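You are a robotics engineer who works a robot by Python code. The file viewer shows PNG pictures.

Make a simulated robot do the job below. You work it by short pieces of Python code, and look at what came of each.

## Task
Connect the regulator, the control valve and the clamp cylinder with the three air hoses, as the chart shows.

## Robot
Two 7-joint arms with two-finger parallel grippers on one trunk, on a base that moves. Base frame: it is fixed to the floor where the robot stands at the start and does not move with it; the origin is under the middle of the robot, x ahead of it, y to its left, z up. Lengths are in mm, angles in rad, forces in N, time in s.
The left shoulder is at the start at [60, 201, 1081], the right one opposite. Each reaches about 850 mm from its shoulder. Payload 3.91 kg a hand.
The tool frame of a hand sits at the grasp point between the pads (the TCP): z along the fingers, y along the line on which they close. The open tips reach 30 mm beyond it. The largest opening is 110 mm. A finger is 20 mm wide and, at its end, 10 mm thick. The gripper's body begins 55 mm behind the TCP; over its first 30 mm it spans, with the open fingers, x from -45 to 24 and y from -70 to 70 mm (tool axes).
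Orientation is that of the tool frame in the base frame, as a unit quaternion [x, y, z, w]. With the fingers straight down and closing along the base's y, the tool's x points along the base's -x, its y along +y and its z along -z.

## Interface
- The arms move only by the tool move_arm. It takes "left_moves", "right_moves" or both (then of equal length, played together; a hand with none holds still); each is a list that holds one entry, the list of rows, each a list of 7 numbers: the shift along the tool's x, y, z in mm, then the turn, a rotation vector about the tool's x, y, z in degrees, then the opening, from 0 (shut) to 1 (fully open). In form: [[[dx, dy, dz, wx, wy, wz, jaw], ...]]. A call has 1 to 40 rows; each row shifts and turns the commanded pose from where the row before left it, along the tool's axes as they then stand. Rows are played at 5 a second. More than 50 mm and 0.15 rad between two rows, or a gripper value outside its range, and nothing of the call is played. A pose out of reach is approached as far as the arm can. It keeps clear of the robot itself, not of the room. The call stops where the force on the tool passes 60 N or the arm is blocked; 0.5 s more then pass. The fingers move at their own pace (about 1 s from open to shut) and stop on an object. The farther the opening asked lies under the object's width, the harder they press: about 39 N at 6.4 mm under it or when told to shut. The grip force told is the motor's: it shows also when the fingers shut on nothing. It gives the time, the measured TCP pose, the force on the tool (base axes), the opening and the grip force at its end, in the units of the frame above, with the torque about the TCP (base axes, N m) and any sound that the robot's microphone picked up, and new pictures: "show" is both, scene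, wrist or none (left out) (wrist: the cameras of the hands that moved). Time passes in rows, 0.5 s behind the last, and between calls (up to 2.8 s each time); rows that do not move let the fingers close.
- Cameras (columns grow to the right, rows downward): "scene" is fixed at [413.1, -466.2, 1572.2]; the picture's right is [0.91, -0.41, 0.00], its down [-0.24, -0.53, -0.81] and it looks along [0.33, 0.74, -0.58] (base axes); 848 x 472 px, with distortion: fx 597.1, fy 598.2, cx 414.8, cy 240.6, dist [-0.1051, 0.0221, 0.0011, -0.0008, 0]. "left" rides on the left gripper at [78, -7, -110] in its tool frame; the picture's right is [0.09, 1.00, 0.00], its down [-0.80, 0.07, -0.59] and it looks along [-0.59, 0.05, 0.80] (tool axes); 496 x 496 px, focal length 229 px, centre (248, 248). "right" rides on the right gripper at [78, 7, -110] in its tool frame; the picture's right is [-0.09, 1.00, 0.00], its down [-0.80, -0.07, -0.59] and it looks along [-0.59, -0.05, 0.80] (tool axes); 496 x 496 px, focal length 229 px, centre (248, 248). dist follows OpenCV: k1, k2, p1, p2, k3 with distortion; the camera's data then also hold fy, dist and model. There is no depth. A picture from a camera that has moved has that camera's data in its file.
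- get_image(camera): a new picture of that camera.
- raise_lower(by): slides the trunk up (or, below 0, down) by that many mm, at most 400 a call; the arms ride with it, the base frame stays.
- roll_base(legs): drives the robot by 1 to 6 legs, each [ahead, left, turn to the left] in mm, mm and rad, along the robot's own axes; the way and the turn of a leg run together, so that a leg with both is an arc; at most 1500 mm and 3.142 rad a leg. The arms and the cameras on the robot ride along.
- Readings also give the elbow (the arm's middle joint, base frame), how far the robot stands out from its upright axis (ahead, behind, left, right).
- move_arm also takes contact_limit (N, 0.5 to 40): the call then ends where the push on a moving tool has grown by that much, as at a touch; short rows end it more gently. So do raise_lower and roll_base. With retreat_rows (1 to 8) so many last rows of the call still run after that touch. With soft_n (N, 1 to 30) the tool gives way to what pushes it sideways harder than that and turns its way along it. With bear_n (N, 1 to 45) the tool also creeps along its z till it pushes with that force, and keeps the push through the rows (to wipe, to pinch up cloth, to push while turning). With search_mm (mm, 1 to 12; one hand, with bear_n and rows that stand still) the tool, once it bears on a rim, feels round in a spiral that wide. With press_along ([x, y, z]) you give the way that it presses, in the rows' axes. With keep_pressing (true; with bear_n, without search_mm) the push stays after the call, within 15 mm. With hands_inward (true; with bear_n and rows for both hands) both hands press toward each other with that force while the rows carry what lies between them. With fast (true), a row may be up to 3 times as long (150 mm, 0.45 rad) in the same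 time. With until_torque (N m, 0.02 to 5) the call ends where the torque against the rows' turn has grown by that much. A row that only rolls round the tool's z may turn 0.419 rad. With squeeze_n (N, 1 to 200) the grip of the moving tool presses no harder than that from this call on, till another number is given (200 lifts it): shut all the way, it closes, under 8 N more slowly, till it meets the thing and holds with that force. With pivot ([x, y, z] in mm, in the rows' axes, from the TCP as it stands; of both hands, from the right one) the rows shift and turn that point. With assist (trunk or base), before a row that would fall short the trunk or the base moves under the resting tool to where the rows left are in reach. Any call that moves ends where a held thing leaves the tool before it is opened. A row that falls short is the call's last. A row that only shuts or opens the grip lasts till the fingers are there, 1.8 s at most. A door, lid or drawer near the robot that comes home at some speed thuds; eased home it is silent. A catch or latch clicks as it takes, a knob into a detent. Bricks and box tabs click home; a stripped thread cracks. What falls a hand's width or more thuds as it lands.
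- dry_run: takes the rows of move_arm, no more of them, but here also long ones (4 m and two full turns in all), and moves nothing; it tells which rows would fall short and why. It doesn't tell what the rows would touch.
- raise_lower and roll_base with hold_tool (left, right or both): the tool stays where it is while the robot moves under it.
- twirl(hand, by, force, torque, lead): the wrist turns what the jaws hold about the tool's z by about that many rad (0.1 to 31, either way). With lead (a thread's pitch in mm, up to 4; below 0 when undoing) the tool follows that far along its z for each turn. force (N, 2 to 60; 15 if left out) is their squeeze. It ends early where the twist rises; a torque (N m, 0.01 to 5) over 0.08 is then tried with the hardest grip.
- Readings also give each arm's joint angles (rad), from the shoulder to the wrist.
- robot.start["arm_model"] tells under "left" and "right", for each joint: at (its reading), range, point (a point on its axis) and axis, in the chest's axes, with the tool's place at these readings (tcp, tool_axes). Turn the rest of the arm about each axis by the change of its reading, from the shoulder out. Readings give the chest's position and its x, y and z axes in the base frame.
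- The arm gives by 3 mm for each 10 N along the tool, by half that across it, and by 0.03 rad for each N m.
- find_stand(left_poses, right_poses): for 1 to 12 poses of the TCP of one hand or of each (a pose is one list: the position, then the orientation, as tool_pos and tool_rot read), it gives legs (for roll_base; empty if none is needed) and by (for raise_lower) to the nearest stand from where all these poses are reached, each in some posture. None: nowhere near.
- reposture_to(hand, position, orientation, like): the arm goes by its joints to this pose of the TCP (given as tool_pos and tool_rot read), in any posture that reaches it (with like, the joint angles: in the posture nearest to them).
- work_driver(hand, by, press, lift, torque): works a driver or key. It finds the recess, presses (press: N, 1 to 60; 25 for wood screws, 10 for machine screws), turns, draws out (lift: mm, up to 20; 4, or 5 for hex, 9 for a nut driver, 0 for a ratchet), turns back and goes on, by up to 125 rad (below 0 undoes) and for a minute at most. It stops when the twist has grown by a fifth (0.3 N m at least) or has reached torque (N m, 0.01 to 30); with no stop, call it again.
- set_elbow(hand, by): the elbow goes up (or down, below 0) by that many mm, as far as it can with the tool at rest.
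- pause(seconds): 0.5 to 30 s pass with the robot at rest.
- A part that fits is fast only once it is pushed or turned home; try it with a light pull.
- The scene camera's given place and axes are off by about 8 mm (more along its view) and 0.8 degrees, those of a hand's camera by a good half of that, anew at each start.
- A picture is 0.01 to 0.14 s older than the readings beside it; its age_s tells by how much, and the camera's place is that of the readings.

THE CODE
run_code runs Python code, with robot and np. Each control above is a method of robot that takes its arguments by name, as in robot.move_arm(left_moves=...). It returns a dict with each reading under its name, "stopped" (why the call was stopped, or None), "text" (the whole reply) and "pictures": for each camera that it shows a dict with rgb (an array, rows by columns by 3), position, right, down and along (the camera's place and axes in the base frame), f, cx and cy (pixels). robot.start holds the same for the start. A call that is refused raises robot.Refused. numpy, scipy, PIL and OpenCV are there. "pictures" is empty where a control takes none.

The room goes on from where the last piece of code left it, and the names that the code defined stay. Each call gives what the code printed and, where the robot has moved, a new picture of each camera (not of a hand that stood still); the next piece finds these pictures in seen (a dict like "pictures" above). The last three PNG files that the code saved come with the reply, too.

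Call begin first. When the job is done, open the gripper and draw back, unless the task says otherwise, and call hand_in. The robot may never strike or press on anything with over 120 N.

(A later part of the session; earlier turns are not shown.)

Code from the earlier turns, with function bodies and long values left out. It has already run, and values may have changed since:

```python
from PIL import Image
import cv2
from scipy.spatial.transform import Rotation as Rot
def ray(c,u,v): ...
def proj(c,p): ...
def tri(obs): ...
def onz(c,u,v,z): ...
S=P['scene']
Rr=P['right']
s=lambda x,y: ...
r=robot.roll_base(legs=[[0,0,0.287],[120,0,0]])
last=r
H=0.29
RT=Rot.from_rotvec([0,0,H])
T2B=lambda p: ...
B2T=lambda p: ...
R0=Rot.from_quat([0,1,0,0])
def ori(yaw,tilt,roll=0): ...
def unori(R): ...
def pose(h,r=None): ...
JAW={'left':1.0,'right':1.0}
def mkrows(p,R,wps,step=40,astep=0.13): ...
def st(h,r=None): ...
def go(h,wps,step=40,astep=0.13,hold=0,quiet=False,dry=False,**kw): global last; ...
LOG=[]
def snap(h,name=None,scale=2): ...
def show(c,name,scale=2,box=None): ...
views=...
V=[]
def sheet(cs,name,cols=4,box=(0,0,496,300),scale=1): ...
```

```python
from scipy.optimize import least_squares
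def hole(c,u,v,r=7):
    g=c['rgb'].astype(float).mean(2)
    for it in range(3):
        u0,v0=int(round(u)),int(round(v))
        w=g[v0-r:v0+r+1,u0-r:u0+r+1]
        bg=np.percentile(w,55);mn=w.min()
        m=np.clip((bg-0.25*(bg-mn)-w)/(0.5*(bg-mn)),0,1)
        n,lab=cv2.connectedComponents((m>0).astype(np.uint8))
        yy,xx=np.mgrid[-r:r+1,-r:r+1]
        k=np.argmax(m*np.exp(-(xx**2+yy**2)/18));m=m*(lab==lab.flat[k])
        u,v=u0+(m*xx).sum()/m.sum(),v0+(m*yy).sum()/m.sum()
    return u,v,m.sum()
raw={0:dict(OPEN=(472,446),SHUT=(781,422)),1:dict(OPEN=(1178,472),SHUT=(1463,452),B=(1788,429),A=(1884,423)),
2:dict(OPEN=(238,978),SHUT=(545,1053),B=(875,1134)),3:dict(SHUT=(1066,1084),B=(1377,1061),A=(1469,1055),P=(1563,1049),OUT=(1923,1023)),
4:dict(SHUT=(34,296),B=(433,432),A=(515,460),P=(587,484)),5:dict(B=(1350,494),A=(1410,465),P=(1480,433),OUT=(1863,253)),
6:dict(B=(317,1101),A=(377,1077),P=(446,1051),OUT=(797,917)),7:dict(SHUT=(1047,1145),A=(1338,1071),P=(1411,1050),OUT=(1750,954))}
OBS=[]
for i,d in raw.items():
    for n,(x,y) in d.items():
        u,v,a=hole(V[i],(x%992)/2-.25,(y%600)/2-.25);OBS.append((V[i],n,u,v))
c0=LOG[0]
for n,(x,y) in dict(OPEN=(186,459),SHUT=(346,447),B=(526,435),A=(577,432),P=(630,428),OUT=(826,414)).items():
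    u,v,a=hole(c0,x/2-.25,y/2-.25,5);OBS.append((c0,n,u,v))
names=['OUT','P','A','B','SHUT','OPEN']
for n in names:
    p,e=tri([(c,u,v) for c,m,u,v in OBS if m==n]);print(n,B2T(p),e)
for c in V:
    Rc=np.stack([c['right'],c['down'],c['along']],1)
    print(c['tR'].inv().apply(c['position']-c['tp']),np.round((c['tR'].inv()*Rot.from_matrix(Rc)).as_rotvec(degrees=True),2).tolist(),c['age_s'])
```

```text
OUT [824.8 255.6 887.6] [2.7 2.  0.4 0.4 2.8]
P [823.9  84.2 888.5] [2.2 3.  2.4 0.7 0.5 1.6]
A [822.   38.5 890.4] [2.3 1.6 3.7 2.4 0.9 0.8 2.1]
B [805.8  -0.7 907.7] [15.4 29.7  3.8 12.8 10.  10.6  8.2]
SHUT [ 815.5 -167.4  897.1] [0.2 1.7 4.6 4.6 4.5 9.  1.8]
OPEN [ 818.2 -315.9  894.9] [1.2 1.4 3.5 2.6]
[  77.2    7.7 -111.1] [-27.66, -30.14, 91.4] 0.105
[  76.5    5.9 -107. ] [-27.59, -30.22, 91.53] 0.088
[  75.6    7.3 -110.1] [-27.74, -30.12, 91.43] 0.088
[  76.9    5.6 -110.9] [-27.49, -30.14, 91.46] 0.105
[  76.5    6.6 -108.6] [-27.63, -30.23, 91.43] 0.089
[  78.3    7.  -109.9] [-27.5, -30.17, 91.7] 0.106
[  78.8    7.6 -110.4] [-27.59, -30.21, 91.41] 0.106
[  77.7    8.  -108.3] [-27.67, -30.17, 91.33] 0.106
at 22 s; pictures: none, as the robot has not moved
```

```python
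OBS=[o for o in OBS if not(o[0] is V[2] and o[1]=='B')]
CAL={'right':np.zeros(6),'left':np.zeros(6)}
def fix(c,x=None):
    if 'hand' not in c: return c
    x=CAL[c['hand']] if x is None else x
    Rc=np.stack([c['right'],c['down'],c['along']],1)
    d=dict(c);d['position']=c['position']+c['tR'].apply(x[:3])
    Rn=Rc@Rot.from_rotvec(np.radians(x[3:6])).as_matrix()
    d['right'],d['down'],d['along']=Rn.T
    d.pop('hand')
    return d
def fit(OBS,names,extra=None,h='right'):
    p0=np.concatenate([tri([(c,u,v) for c,m,u,v in OBS if m==n])[0] for n in names])
    def res(x):
        o=[]
        for c,n,u,v in OBS:
            k=names.index(n);o+=list((proj(fix(c,x[:6]),x[6+3*k:9+3*k])-[u,v])/0.6)
        o+=list(x[:3]/3.0)+list(x[3:6]/0.4)
        if extra:o+=list(extra(x))
        return np.array(o)
    s_=least_squares(res,np.r_[np.zeros(6),p0],loss='soft_l1')
    sd=np.sqrt(np.diag(np.linalg.inv(s_.jac.T@s_.jac)))
    print('cal',np.round(s_.x[:6],2).tolist(),np.round(sd[:6],2).tolist(),'rms px',0.6*np.sqrt(np.mean(s_.fun[:2*len(OBS)]**2)))
    out={}
    for k,n in enumerate(names):
        out[n]=B2T(s_.x[6+3*k:9+3*k]);print(n,out[n],sd[6+3*k:9+3*k])
    return s_,out
s_,PORT=fit(OBS,names)
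print(0.6*s_.fun[:2*len(OBS)].reshape(-1,2).T)
def toolcam(h,x=None):
    x=CAL[h] if x is None else x
    sg=1 if h=='right' else -1
    al=np.array([-0.5916,-0.0525*sg,0.8045]);rt=np.array([-0.0872*sg,0.9962,0]);al/=np.linalg.norm(al);rt-=al*(al@rt);rt/=np.linalg.norm(rt)
    Rn=np.stack([rt,np.cross(al,rt),al],1)@Rot.from_rotvec(np.radians(x[3:6])).as_matrix()
    return dict(position=np.array([77.6,6.8*sg,-109.6])+x[:3],right=Rn[:,0],down=Rn[:,1],along=Rn[:,2],f=229.3,cx=248.,cy=248.)
from PIL import ImageDraw
def mark(c,pts,name,box=(0,0,496,320),scale=4,lines=()):
    im=Image.fromarray(c['rgb']).crop(box);im=im.resize((im.width*scale,im.height*scale),Image.BICUBIC);d=ImageDraw.Draw(im)
    f=lambda u,v:((u+.5-box[0])*scale,(v+.5-box[1])*scale)
    for u,v in np.atleast_2d(pts) if len(pts) else []:
        x,y=f(u,v);d.line((x-5,y,x+5,y),fill=(0,255,0));d.line((x,y-5,x,y+5),fill=(0,255,0))
    for l in lines:d.line([f(*q) for q in l],fill=(255,0,255))
    im.save(name)
tc=toolcam('right',s_.x[:6])
mark(V[0],proj(tc,[[a,b,z] for a in(-10,10) for b in(-55,55,65,-65) for z in (30,)]),'a.png',box=(60,160,460,310),scale=5)
```

```text
cal [-5.49, 4.73, -1.6, -0.67, 0.46, 0.04] [1.09, 0.96, 1.81, 0.14, 0.15, 0.08] rms px 1.4507453274080682
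OUT [825.7 256.3 899.9] [0.8 1.1 2.3]
P [827.1  90.6 898.5] [0.7 0.7 2. ]
A [826.5  45.5 898.9] [0.7 0.7 1.9]
B [826.3   0.2 899. ] [0.7 0.7 1.9]
SHUT [ 825.1 -158.7  899.9] [1.  0.8 1.8]
OPEN [ 826.  -308.7  899.2] [1.4 0.7 2.1]
[[-0.2 -0.4  0.1  1.2 -0.5 -0.7  0.2  0.7 -0.6  0.5  0.6  0.3 -0.1 -0.7  0.2  0.4 -0.2 -0.1  0.2  0.4  0.7 -1.  -0.4 -0.1 -0.1 11.6 -1.1 -0.7 -1.2
   0.1  0.8  0.4  0.5  0.2  0.4]
 [ 0.1 -0.1  0.5  0.2  0.1  0.1 -0.5 -0.6 -0.1 -0.4 -0.4 -0.5 -0.1  0.1  0.3  0.3  0.2  0.5  0.4  0.6  0.2 -0.2 -0.3 -0.3 -0.2  0.1 -0.  -0.1 -0.2
   0.  -0.1  0.1  0.2  0.2  0.2]]
at 22 s; pictures: a.png
```

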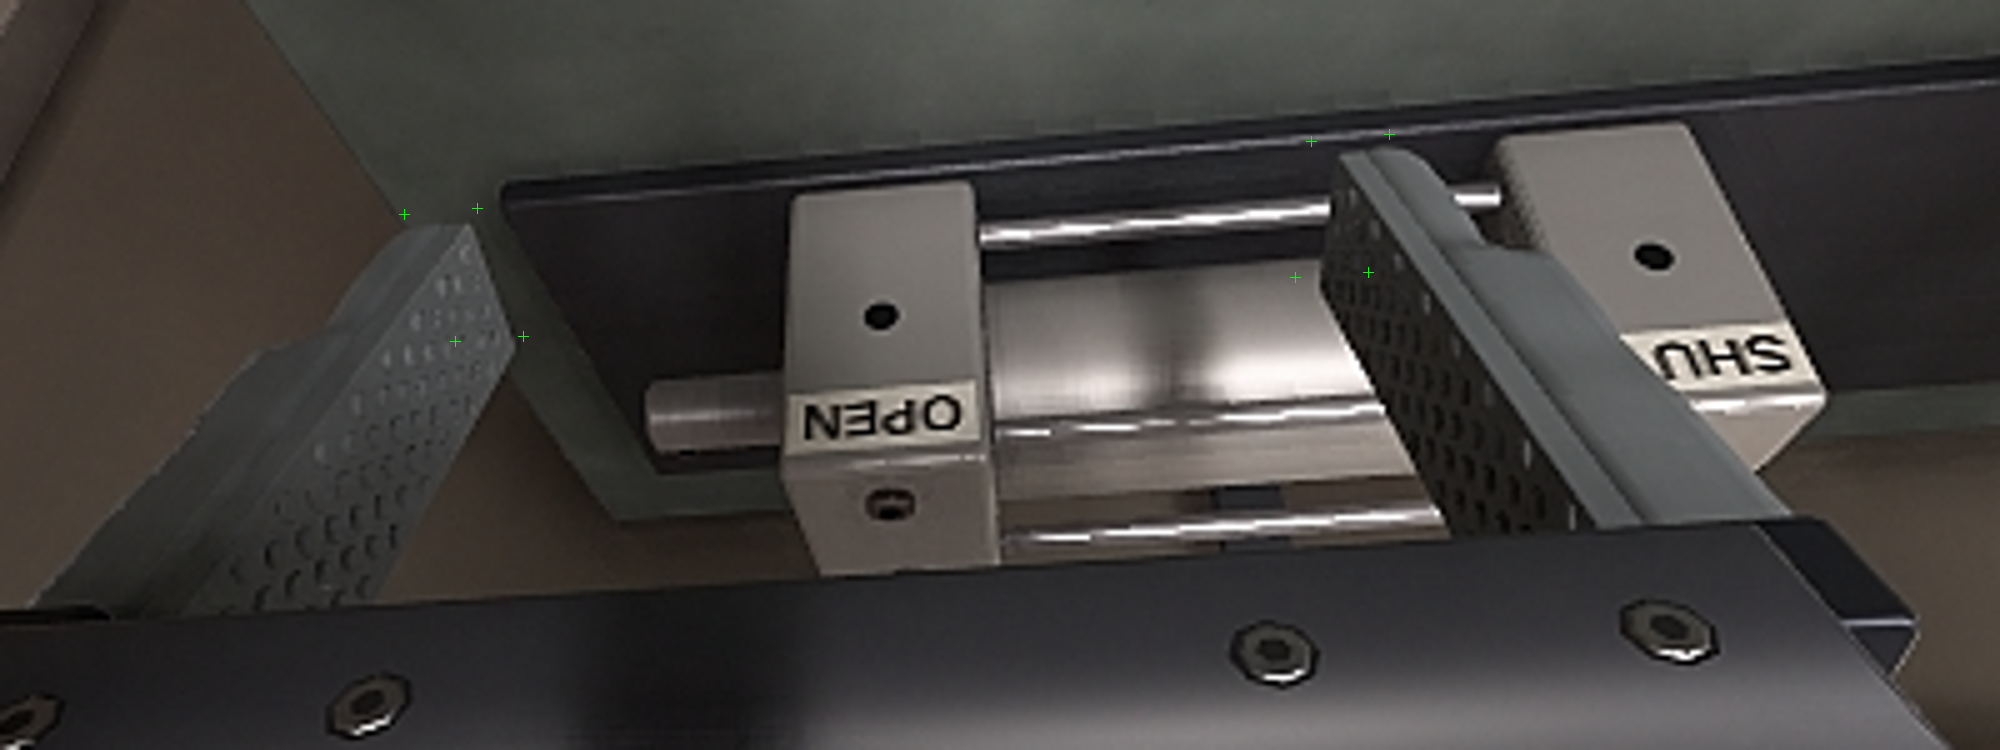

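```python
OBS=[o for o in OBS if not(o[0] is V[7] and o[1]=='SHUT')]
CAL['right']=s_.x[:6].copy()
CMD={}
def go(h,wps,step=40,astep=0.13,hold=0,quiet=False,dry=False,resync=False,**kw):
    """wps: list of (posT, (yaw,tilt[,roll]) or Rot, jaw or None)"""
    global last
    if resync or h not in CMD: CMD[h]=pose(h)
    p,R=CMD[h];W=[];j=JAW[h]
    for w in wps:
        if len(w)>2 and w[2] is not None:j=w[2]
        W.append((T2B(w[0]),w[1] if isinstance(w[1],Rot) else ori(*w[1]),j))
    rows=mkrows(p,R,W,step,astep)+[[0,0,0,0,0,0,j]]*hold
    if dry:
        print(robot.dry_run(**{h+'_moves':[rows[:40]]})['text']);return
    for i in range(0,len(rows),40):
        last=robot.move_arm(**{h+'_moves':[rows[i:i+40]]},**kw)
        if last['stopped']:break
    JAW[h]=j
    pm,Rm=pose(h)
    if last['stopped'] or 'out of reach' in last['text'] or np.linalg.norm(pm-W[-1][0])>8: CMD[h]=(pm,Rm)
    else: CMD[h]=(W[-1][0],W[-1][1])
    if not quiet:st(h)
    return last
V2=[]
for p,o in [((700,60,990),(0,15)),((770,-60,950),(0,45)),((790,-100,960),(60,20)),((790,-100,960),(0,20)),((780,-60,960),(-55,25)),((700,-100,1000),(0,0)),((640,-20,1080),(0,-10))]:
    go('right',[(p,o)],hold=4)
    V2.append(snap('right'))
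    c=V2[-1];print(c['tR'].inv().apply(c['position']-c['tp']))
sheet(V2[:4],'a.png',2,scale=2);sheet(V2[4:],'b.png',2,scale=2)
```

```text
right T [701.1  60.7 989.1] ypr [-0.2 14.8 -0.4] F [-0.5 -0.2 -0.1] gap 110.0 gf 0.1 J [-0.59, 1.0, -0.09, 1.13, -0.43, 1.0, 0.73] stop None t 23.4
   >> right joints allow a turn about the tool's z of: [2.967, -4.014]
[  78.4    6.2 -111. ]
right T [771.8 -59.  949.5] ypr [ 0.3 44.9 -0.1] F [ 0.2 -0.2  0.2] gap 110.0 gf 0.0 J [-0.7, 1.02, -0.64, 1.52, -0.75, 0.09, 1.09] stop None t 25.3
   >> right joints allow a turn about the tool's z of: [3.665, -4.538]
[  78.5    8.5 -109.5]
right T [790.4 -99.7 958.5] ypr [59.9 19.8 -0. ] F [ 0.1 -0.7 -0.8] gap 110.0 gf 0.1 J [0.12, 1.09, 0.55, 0.92, -0.62, 1.1, -0.7] stop None t 28.6
   >> right joints allow a turn about the tool's z of: [4.189, -2.443]
[  76.7    7.3 -111.5]
right T [790.4 -99.3 958.8] ypr [ 0.2 19.5 -0.1] F [0.1 0.6 0.6] gap 110.0 gf 0.0 J [-0.14, 0.99, 0.15, 1.08, -0.69, 0.91, 0.54] stop None t 31.3
   >> right joints allow a turn about the tool's z of: [3.142, -3.665]
[  77.8    6.5 -110. ]
right T [772.  -56.8 960.3] ypr [-54.   24.2  -1.4] F [-21.9  -1.5   2.5] gap 107.6 gf 0.1 J [-0.44, 1.18, -0.14, 0.83, -0.65, 1.24, 1.53] stop None t 33.8
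   >> right joints allow a turn about the tool's z of: [1.571, -4.712]
[  78.1    6.9 -108.8]
right T [ 708.4 -101.4  997.7] ypr [-0.6  1.5  0.1] F [ 0.7 -0.4 -0.9] gap 110.1 gf 0.1 J [-0.14, 0.88, 0.22, 1.14, -0.54, 1.26, 0.5] stop None t 36.3
   >> right joints allow a turn about the tool's z of: [3.142, -3.665]
[  78.     7.2 -109.9]
right T [ 640.1  -18.1 1080. ] ypr [ -0.2 -10.2  -0. ] F [0.9 0.2 0.5] gap 110.1 gf 0.2 J [-0.32, 0.86, 0.27, 1.02, -0.41, 1.63, 0.62] stop None t 38.0
   >> right joints allow a turn about the tool's z of: [2.618, -3.84]
[  77.7    7.6 -108.9]
at 38 s; pictures: scene, right, a.png, b.png
```

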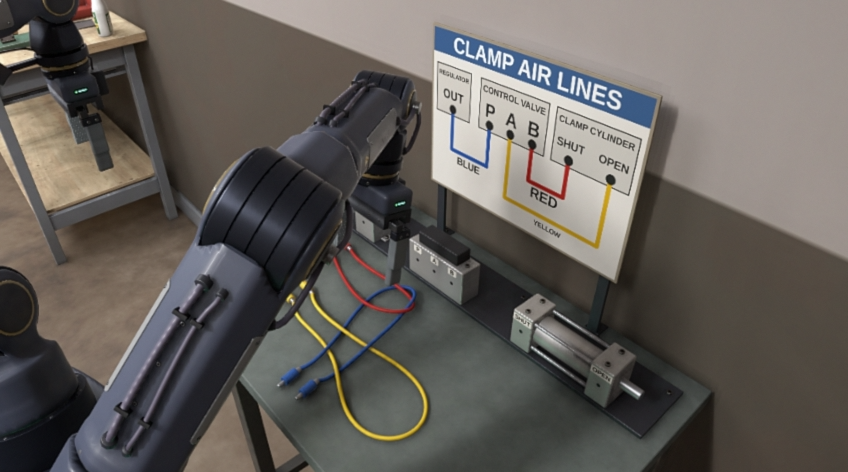

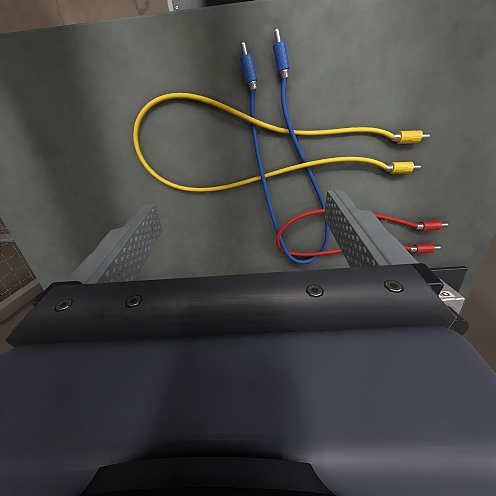

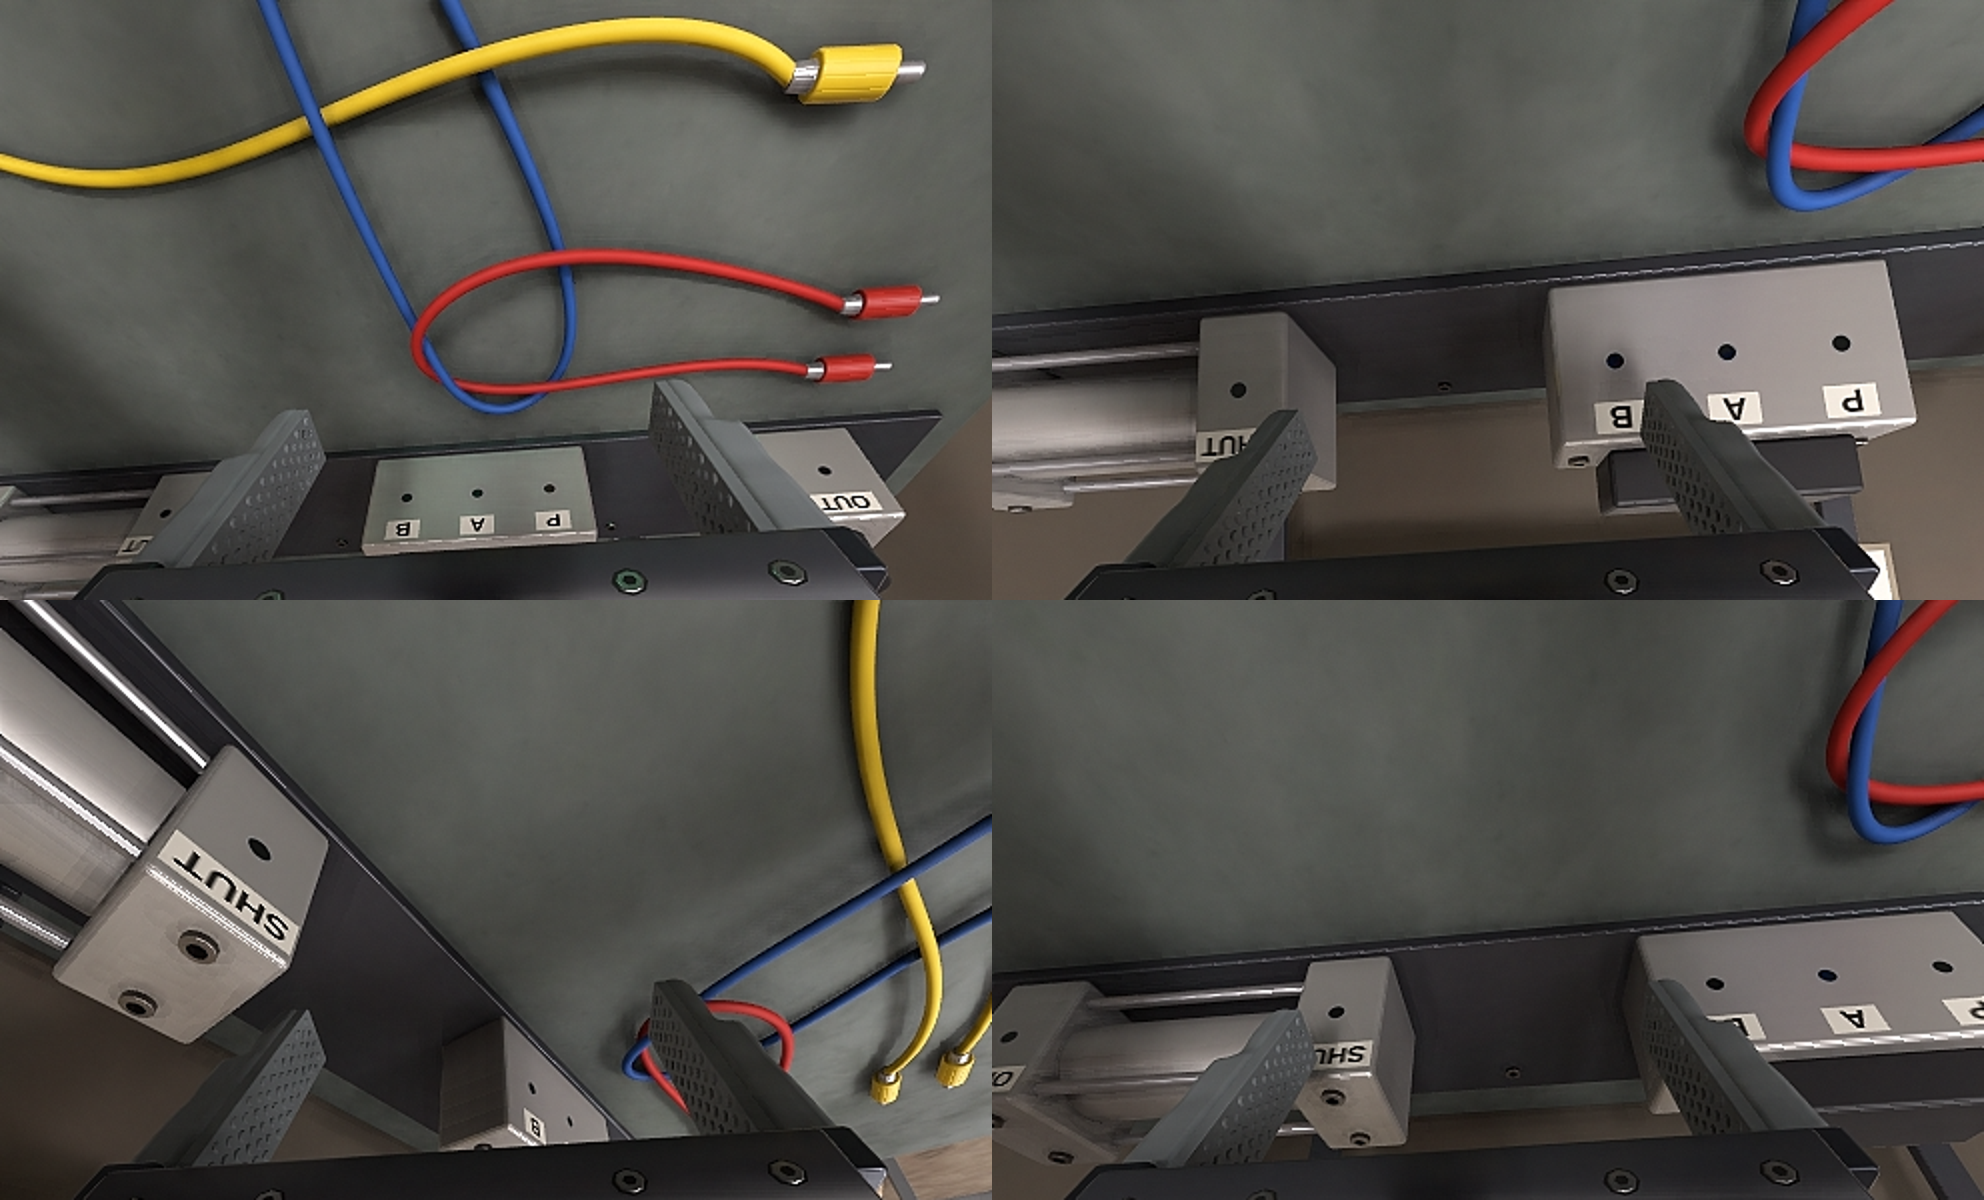

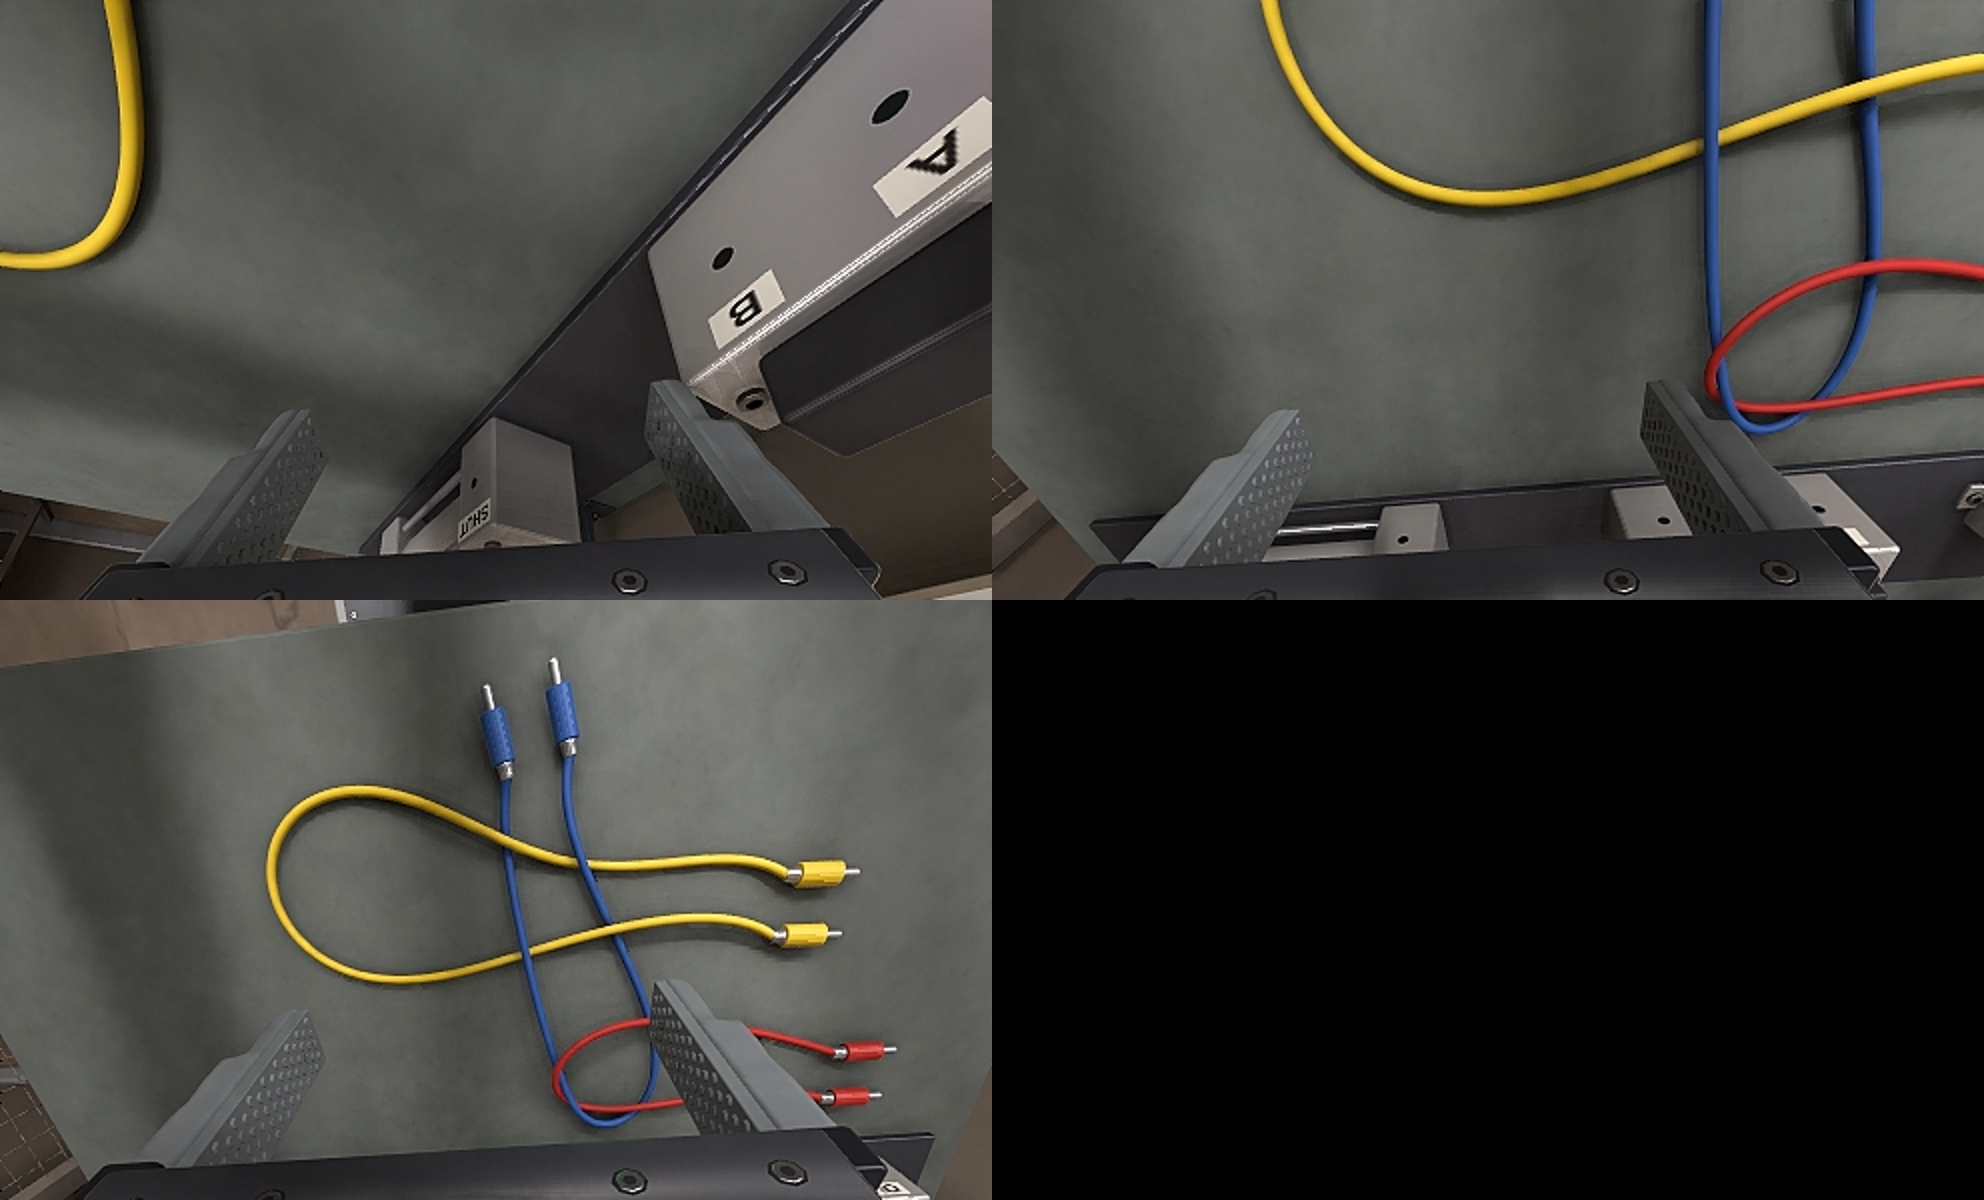

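```python
raw2={0:dict(SHUT=(165,513),B=(407,497),A=(477,493),P=(549,488),OUT=(824,470)),1:dict(SHUT=(1238,390),B=(1615,360),A=(1726,352),P=(1841,343)),
2:dict(SHUT=(260,849),B=(532,1088),A=(570,1121)),3:dict(OPEN=(1008,1036),SHUT=(1337,1012),B=(1715,984),A=(1827,975),P=(1942,967)),4:dict(SHUT=(474,484),B=(723,258),A=(890,106)),5:dict(SHUT=(1403,539),B=(1664,520),P=(1819,509))}
for i,d in raw2.items():
    for n,(x,y) in d.items():
        u,v,a=hole(V2[i],(x%992)/2-.25,(y%600)/2-.25,14 if (i,n)==(4,'A') else 8 if i in(1,2,3,4) else 6);OBS.append((V2[i],n,u,v))
CAL['right']=np.zeros(6)
s_,PORT=fit(OBS,names)
print(0.6*s_.fun[:2*len(OBS)].reshape(-1,2).T)
CAL['right']=s_.x[:6].copy()
tc=toolcam('right')
for (x,y),yy in zip([(470,225),(515,345),(1340,153),(1320,285)],[-55,-55,55,55]):
    o,d=ray(tc,60+x/5-.5,160+y/5-.5);print(o+d*(yy-o[1])/d[1],o+d*(30-o[2])/d[2])
q=lambda c,x,y:(fix(c),(x%992)/2-.25,(y%600)/2-.25)
def onX(c,u,v,X):
    o,d=ray(c,u,v);o=B2T(o);d=B2T(d);return o+d*(X-o[0])/d[0]
print('valve face',[onX(*q(V2[1],*a),826) for a in [(1548,290),(1886,260),(1556,447),(1915,420)]])
print('reg face',[onX(*q(V[6],*a),826) for a in [(698,903),(835,845),(752,1003),(935,940)]])
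print('shut face',[onX(*q(V[1],*a),826) for a in [(1429,403),(1501,399),(1426,506),(1505,501)]])
print('open face',[onX(*q(V[0],*a),826) for a in [(437,398),(509,393),(433,503),(517,500)]])
print('knob',B2T(tri([q(V[6],866,1070),q(c0,843,488),q(V[5],1965,415)])[0]))
print('valve top',B2T(tri([q(V2[1],1612,482),q(V2[4],779,420)])[0]))
for n,obs in dict(r1tip=[q(V[7],1836,648),q(V2[0],938,298),q(V2[6],896,1048),q(c0,903,292)],r2tip=[q(V[7],1810,779),q(V2[0],890,365),q(V2[6],881,1095),q(V[6],856,716),q(V[5],1921,21)],
  r1back=[q(V[7],1688,708),q(V2[0],842,306),q(V2[6],834,1052),q(V[6],705,657)],r2back=[q(V[7],1687,823),q(V2[0],807,371),q(V2[6],822,1098),q(V[6],717,782),q(V[5],1764,117)],
  y2tip=[q(V2[0],925,69),q(V2[6],841,932),q(c0,886,156)],y1tip=[q(V2[6],859,871),q(c0,933,68)]).items():
    p,e=tri(obs);print(n,B2T(p),e)
```

```text
cal [-6.04, 4.24, 3.99, -0.44, 0.5, -0.07] [0.78, 0.64, 1.03, 0.13, 0.11, 0.08] rms px 0.6707335002253865
OUT [826.6 255.5 894.2] [0.8 1.  1.6]
P [827.1  90.6 893.6] [0.5 0.6 1.1]
A [827.1  45.6 893.3] [0.5 0.5 1. ]
B [827.1   0.6 893.5] [0.5 0.5 1. ]
SHUT [ 827.2 -158.8  893.6] [0.5 0.5 1. ]
OPEN [ 827.6 -308.7  893.7] [0.7 0.5 1.2]
[[ 0.1 -0.4 -0.   1.4  0.9  0.6 -0.1  0.1 -0.6  0.7  0.8  0.8  0.3 -0.2  0.4  0.4  0.2  0.4  0.6  0.6  0.8 -0.7 -0.2 -0.2 -0.  -1.  -0.8 -1.3  0.2
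   1.   0.8  0.8  0.5  0.1 -0.3 -0.2 -0.  -0.2 -0.7 -0.9 -0.6 -0.9 -1.2 -0.5 -2.  -2.1  0.   1.8  1.   0.6  0.1 -0.5 -0.2  0.1  0.3 -0.6 -0.1]
 [-0.1 -0.3  0.1 -0.3 -0.3 -0.4 -0.4 -0.4 -1.2 -1.3 -1.4 -1.2 -0.8  0.6  0.7  0.6  0.6  0.3  0.2  0.4  0.4 -0.5 -0.6 -0.5 -0.3 -0.3 -0.3 -0.2  0.4
   0.3  0.4  0.5  0.6  0.8  0.3  0.2 -0.   0.3  0.3 -0.3  0.1  0.2  0.6  0.7 -0.6 -0.7  0.2 -0.2 -0.3 -0.3 -0.1  0.5  0.8  1.2  0.2 -0.  -1.2]]
[  9.8 -55.   31.2] [ 10.3 -54.4  30. ]
[ -9.  -55.   31.7] [ -8.  -54.2  30. ]
[12.8 55.  25.5] [10.8 56.5 30. ]
[-5.8 55.  26.4] [-7.9 56.2 30. ]
valve face [array([826. , -24. , 860.5]), array([826. , 114.4, 859.3]), array([826. , -25.9, 928.5]), array([826. , 113.3, 927.3])]
reg face [array([826. , 226.5, 862.3]), array([826. , 282.1, 861.6]), array([826. , 226.5, 930.4]), array([826. , 283.2, 929.5])]
shut face [array([ 826. , -178.5,  860. ]), array([ 826. , -139.5,  861. ]), array([ 826. , -177.9,  924.3]), array([ 826. , -140.8,  924.4])]
open face [array([ 826. , -327.2,  861. ]), array([ 826. , -288.6,  861.6]), array([ 826. , -327.1,  926. ]), array([ 826. , -288.4,  927.6])]
knob [852.9 255.3 954.5]
valve top [839.7  -4.  944.2]
r1tip [741.9 290.1 854.9] [0.7 0.4 0.8 1. ]
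r2tip [779.6 285.8 859.8] [0.4 1.  1.3 0.3 0.9]
r1back [740.3 241.  858.3] [0.8 0.4 0.3 0.8]
r2back [779.4 240.2 859.3] [0.6 0.7 0.7 0.3 0.7]
y2tip [651.3 229.2 850.4] [0.7 0.7 1.4]
y1tip [613.4 238.1 840.2] [1.1 1.1]
at 38 s; pictures: none, as the robot has not moved
```

```python
FC=[((470,225),(1,-55)),((515,345),(-1,-55)),((1340,153),(1,55)),((1320,285),(-1,55))]
def extra(x):
    t=toolcam('right',x[:6]);o=[]
    for (a,b),(sx,yy) in FC:
        o+=list((proj(t,[9.3*sx,yy,29.5])-[60+a/5-.5,160+b/5-.5])/1.0)
    return o
CAL['right']=np.zeros(6)
s_,PORT=fit(OBS,names,extra);CAL['right']=s_.x[:6].copy();print(np.array(extra(s_.x)))
def topdown(c,z=856,X=(430,900),Y=(-440,380),res=2.0,name=None,grid=50):
    c=fix(c)
    xs=X[1]-(np.arange(int((X[1]-X[0])*res))+.5)/res;ys=Y[1]-(np.arange(int((Y[1]-Y[0])*res))+.5)/res
    XX,YY=np.meshgrid(xs,ys,indexing='ij')
    pts=T2B(np.stack([XX.ravel(),YY.ravel(),np.full(XX.size,z)],1))
    uv=proj(c,pts);uv[(pts-c['position'])@c['along']<10]=-99
    uv=uv.reshape(*XX.shape,2).astype(np.float32)
    im=Image.fromarray(cv2.remap(c['rgb'],uv[...,0],uv[...,1],cv2.INTER_CUBIC));d=ImageDraw.Draw(im,'RGBA')
    for x in range(int(np.ceil(X[0]/grid))*grid,int(X[1])+1,grid):
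        d.line((0,(X[1]-x)*res,im.width,(X[1]-x)*res),fill=(255,255,255,50));d.text((2,(X[1]-x)*res),str(x),fill=(0,255,255))
    for y in range(int(np.ceil(Y[0]/grid))*grid,int(Y[1])+1,grid):
        d.line(((Y[1]-y)*res,0,(Y[1]-y)*res,im.height),fill=(255,255,255,50));d.text(((Y[1]-y)*res+2,2),str(y),fill=(0,255,255))
    if name:im.save(name)
    return im
topdown(V2[6],name='a.png')
# scene camera calibration from ports + plugs
SO=[]
for n,(x,y) in dict(OUT=(454,248),P=(671,398),A=(737,444),B=(806,492),SHUT=(1083,685),OPEN=(1393,900)).items():
    u,v,a=hole(S,250+x/4-.5,160+y/4-.5,3);SO.append((T2B(PORT[n]),u,v))
for a,b in [((308,366),[q(V2[6],865,1050),q(c0,870,294),q(V[7],1755,680),q(V2[0],890,302)]),((222,503),[q(V2[6],806,935),q(c0,847,158),q(V2[0],851,73)]),((160,866),[q(V2[6],563,711),(Rr,366,195)])]:
    p,e=tri(b);print(B2T(p),e)
    if a!=(160,866):SO.append((p,*s(*a)))
def fixS(c,x):
    d=dict(c);d['position']=c['position']+x[:3]
    d['right'],d['down'],d['along']=(np.stack([c['right'],c['down'],c['along']],1)@Rot.from_rotvec(np.radians(x[3:])).as_matrix()).T
    return d
sS=least_squares(lambda x:np.r_[np.concatenate([(proj(fixS(S,x),p)-[u,v])/0.5 for p,u,v in SO]),x[:3]/8,x[3:]/0.8],np.zeros(6))
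print(sS.x,sS.fun)
_fix=fix
def fix(c,x=None):
    if 'dist' in c and 'done' not in c:
        d=fixS(c,sS.x);d['done']=1;return d
    return _fix(c,x)
topdown(S,name='b.png')
```

```text
cal [-7.0, 3.71, 2.79, -0.34, 0.53, -0.06] [0.45, 0.49, 0.5, 0.12, 0.1, 0.07] rms px 0.6945078915704013
OUT [826.5 255.  895.6] [0.8 0.9 1.2]
P [827.2  90.2 894.8] [0.4 0.5 0.6]
A [827.3  45.3 894.5] [0.5 0.4 0.6]
B [827.2   0.2 894.7] [0.5 0.4 0.6]
SHUT [ 827.5 -158.9  894.8] [0.4 0.3 0.5]
OPEN [ 827.9 -308.9  894.8] [0.7 0.5 0.8]
[ 0.1  0.  -0.1  0.4 -2.2  0.9 -1.5  0.6]
[740.6 264.1 858.3] [1.1 1.6 0.9 0.6]
[651.9 207.  847.1] [1.3 0.2 1.1]
[510.8  36.3 851.1] [0.1 0.1]
[-17.4  -8.  -13.9   0.4   0.5  -0.3] [ 0.6 -1.5  0.3 -0.5  0.4 -0.4  0.3 -0.3 -0.6 -0.2 -0.6  0.5  0.4 -1.5 -0.6  4.  -2.2 -1.  -1.7  0.5  0.6 -0.4]
at 38 s; pictures: a.png, b.png
```

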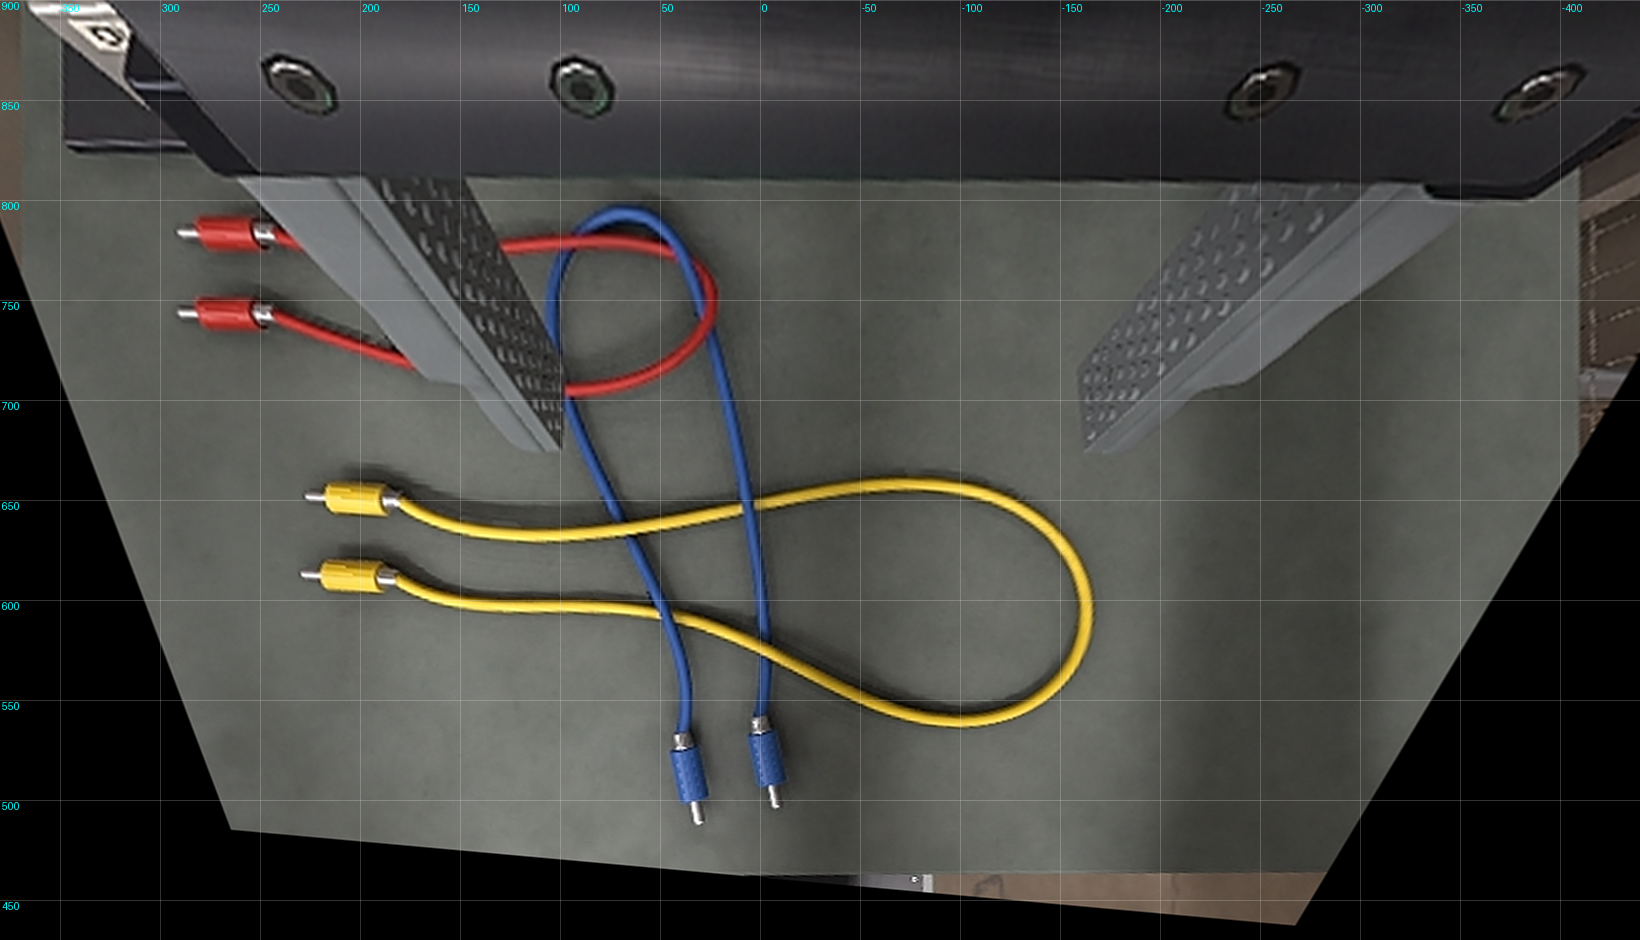

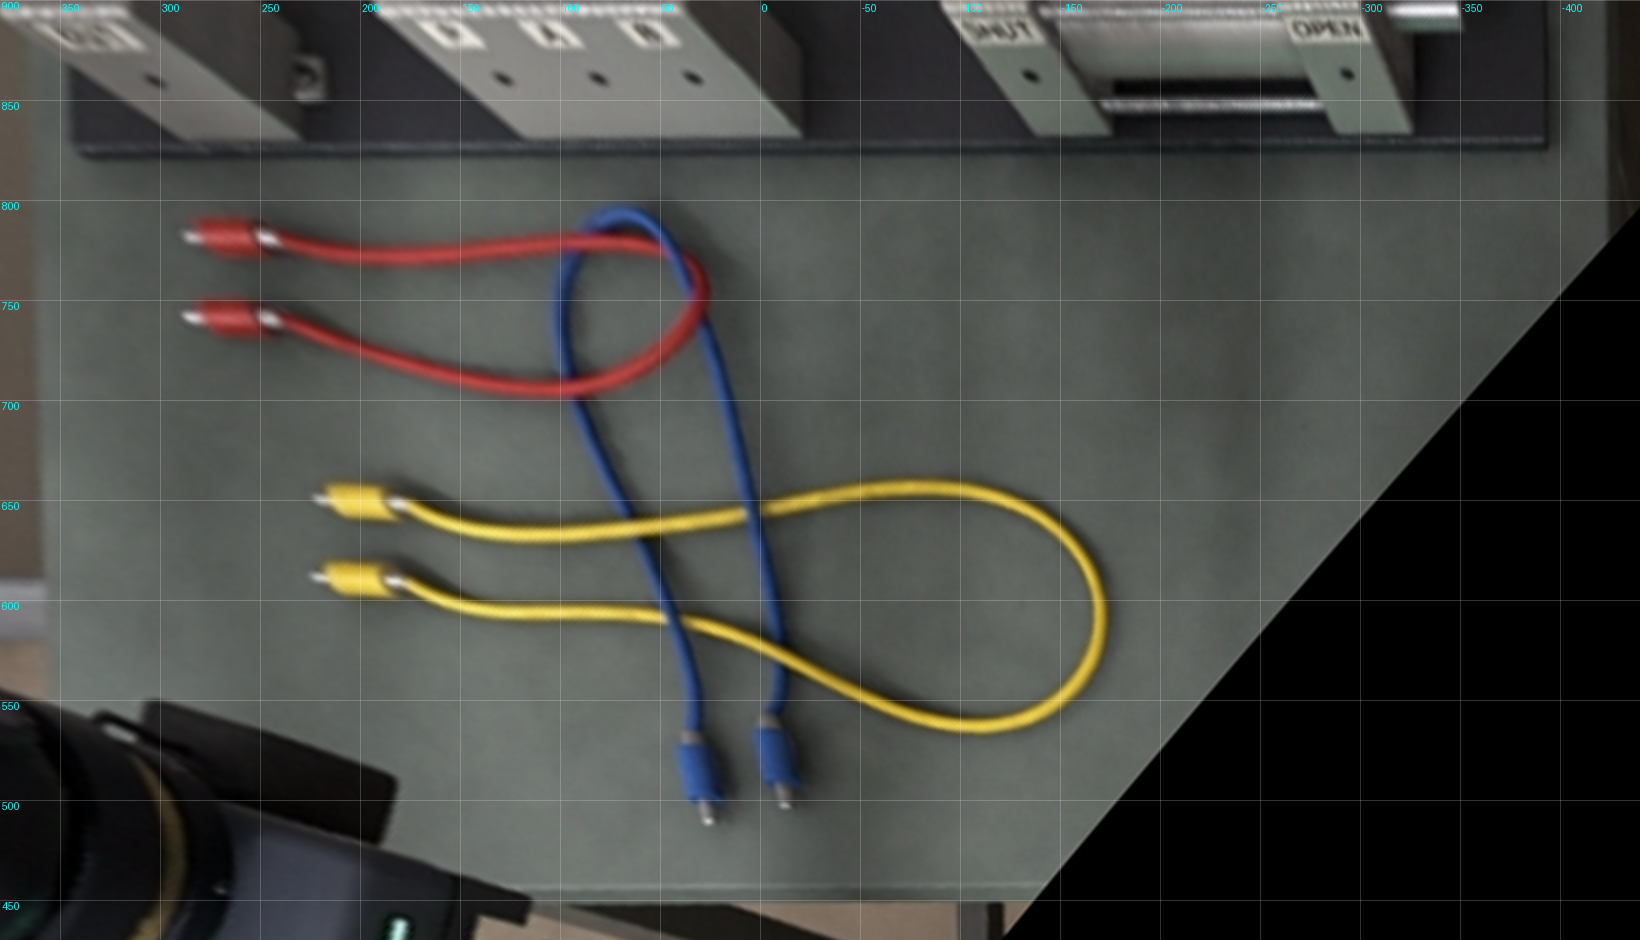

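```python
ZT=851.
BOX={'reg':((827,226,850),(885,284,931)),'knob':((836,237,930),(872,274,958)),'valve':((827,-26,850),(880,115,929)),'vtop':((838,-6,929),(872,96,948)),
'shut':((827,-180,850),(895,-138,928)),'open':((827,-329,850),(895,-287,928)),'barrel':((830,-375,850),(895,-140,922)),'plate':((821,-395,850),(945,350,860)),
'chart':((950,-260,850),(1000,230,1420))}
def handpts(gap):
    o=[]
    for sg in(-1,1):
        for z in np.arange(30,-56,-6.):
            th=10 if z>10 else 15
            for x in(-10,0,10):
                for y in(0,th):o.append((x,sg*(gap/2+y),z))
    for z in(-55,-70,-85):
        for x in np.linspace(-45,24,7):
            for y in np.linspace(-72,72,13):o.append((x,y,z))
    for z in(-100,-130,-160,-200):
        for a in np.arange(0,6.28,.4):o.append((55*np.cos(a),60*np.sin(a),z))
    for d in np.ndindex(3,3,3):o.append(tuple(np.array([85,0,-118])+(np.array(d)-1)*[25,30,25]))
    return np.array(o,float)
def clear(pT,o,gap=110):
    R=o if isinstance(o,Rot) else ori(*o)
    q_=B2T(R.apply(handpts(gap)))+np.array(pT);res={'table':q_[:,2].min()-ZT}
    for n,(a,b) in BOX.items():
        d=np.maximum(np.array(a)-q_,q_-np.array(b))
        res[n]=np.where(d.max(1)>0,np.linalg.norm(np.maximum(d,0),axis=1),d.max(1)).min()
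    n=min((k for k in res if k!='table'),key=res.get)
    return round(res['table'],1),n,round(res[n],1)
print(clear((780,-60,960),(-55,25)))
go('right',[((720,-100,905),(0,0),0.0)],hold=5)
go('right',[((720,-100,872),(0,0),0.0)],step=2,contact_limit=3)
r=robot.pause(seconds=0.6);last=r;st('right')
p=B2T(pose('right')[0])
go('right',[(p+[0,0,60],(0,0),0.0)],resync=True,hold=2)
```

```text
(np.float64(77.6), 'valve', np.float64(-0.3))
right T [718.4 -99.2 903.8] ypr [-0.2 -0.2 -0.1] F [-0.1 -0.7  0. ] gap 0.0 gf 28.8 J [-0.09, 1.05, 0.19, 1.12, -0.57, 1.13, 0.49] stop None t 40.3
   >> right joints allow a turn about the tool's z of: [3.142, -3.665]
right T [718.5 -99.8 880.1] ypr [-0.2 -0.2 -0.1] F [-0.5  0.   0.1] gap 0.0 gf 29.7 J [-0.08, 1.09, 0.18, 1.12, -0.58, 1.09, 0.49] stop stopped in row 15 (right hand): the force on the tool changed by as much as was asked; the commanded pose now lies on the row's line, as far along as the tool got t 43.8
   >> right joints allow a turn about the tool's z of: [3.142, -3.665]
   >> stopped in row 15 (right hand): the force on the tool changed by as much as was asked; the commanded pose now lies on the row's line, as far along as the tool got
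right T [718.  -99.6 880.3] ypr [-0.2 -0.2 -0.1] F [ 0.7 -0.  -0.8] gap 0.0 gf 29.1 J [-0.08, 1.09, 0.18, 1.12, -0.58, 1.09, 0.49] stop None t 44.4
right T [ 718.3 -100.3  940.2] ypr [-0.2  0.2 -0.1] F [-1.2 -0.2  0.5] gap 0.0 gf 29.0 J [-0.12, 0.99, 0.19, 1.11, -0.55, 1.19, 0.48] stop None t 45.5
   >> right joints allow a turn about the tool's z of: [3.142, -3.665]
at 45 s; pictures: scene, right
```

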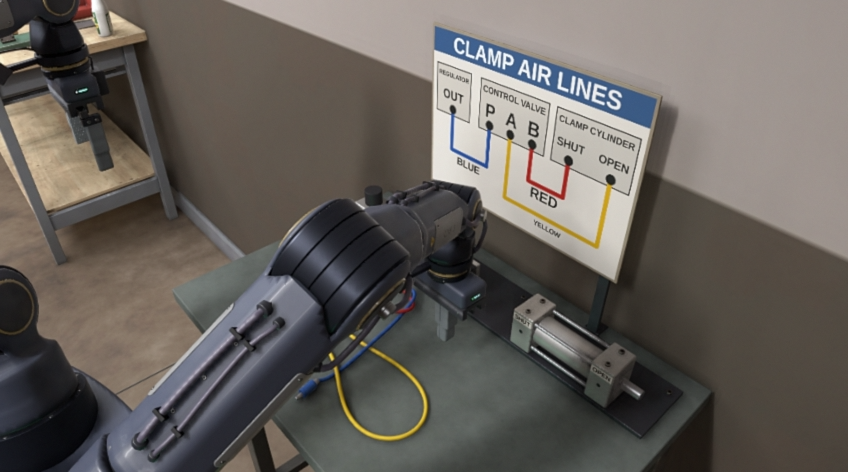

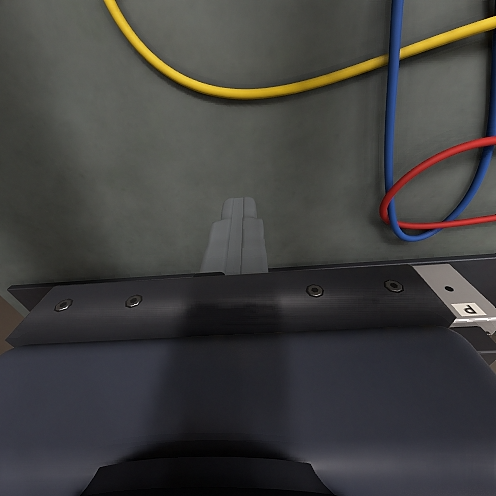

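```python
ZT=850.
def st(h,r=None):
    r=r or last
    p,R=pose(h,r)
    print(h,'T',B2T(p),'ypr',unori(R),'F',B2T(r[h+'_contact_force']),'gap',r[h+'_finger_gap'],'gf',r[h+'_gripper_force'],'J',np.round(r[h+'_joint angles'],2).tolist(),'t',r['time'])
    known=('time','left_','right_','trunk travel','robot x','stands out','chest')
    for l in r['text'].split('\n'):
        if not l.startswith(known) and 'joints allow' not in l: print('   >>',l)
def tcp_for(pt,o,off):
    """TCP such that tool-frame point off lies at pt (table frame)"""
    R=o if isinstance(o,Rot) else ori(*o)
    return np.array(pt,float)-B2T(R.apply(np.array(off,float)))
o=(90,15)
p=tcp_for((706,75,900),o,(0,0,26));print(p,clear(p,o,33))
go('right',[((700,-20,960),(45,10),0.3),(p,o,0.3)],hold=3)
c=snap('right','a.png')
cs=snap('scene')
topdown(c,z=860,X=(620,830),Y=(-20,320),res=4,name='b.png',grid=20)
```

```text
[706.   68.3 925.1] (np.float64(43.5), 'vtop', np.float64(64.6))
right T [707.1  68.1 926. ] ypr [89.8 15.   0.1] F [0.9 0.1 0. ] gap 32.7 gf 0.1 J [-0.13, 1.22, 0.59, 0.99, -0.7, 1.14, -0.84] t 48.9
at 49 s; pictures: scene, right, a.png, b.png
```

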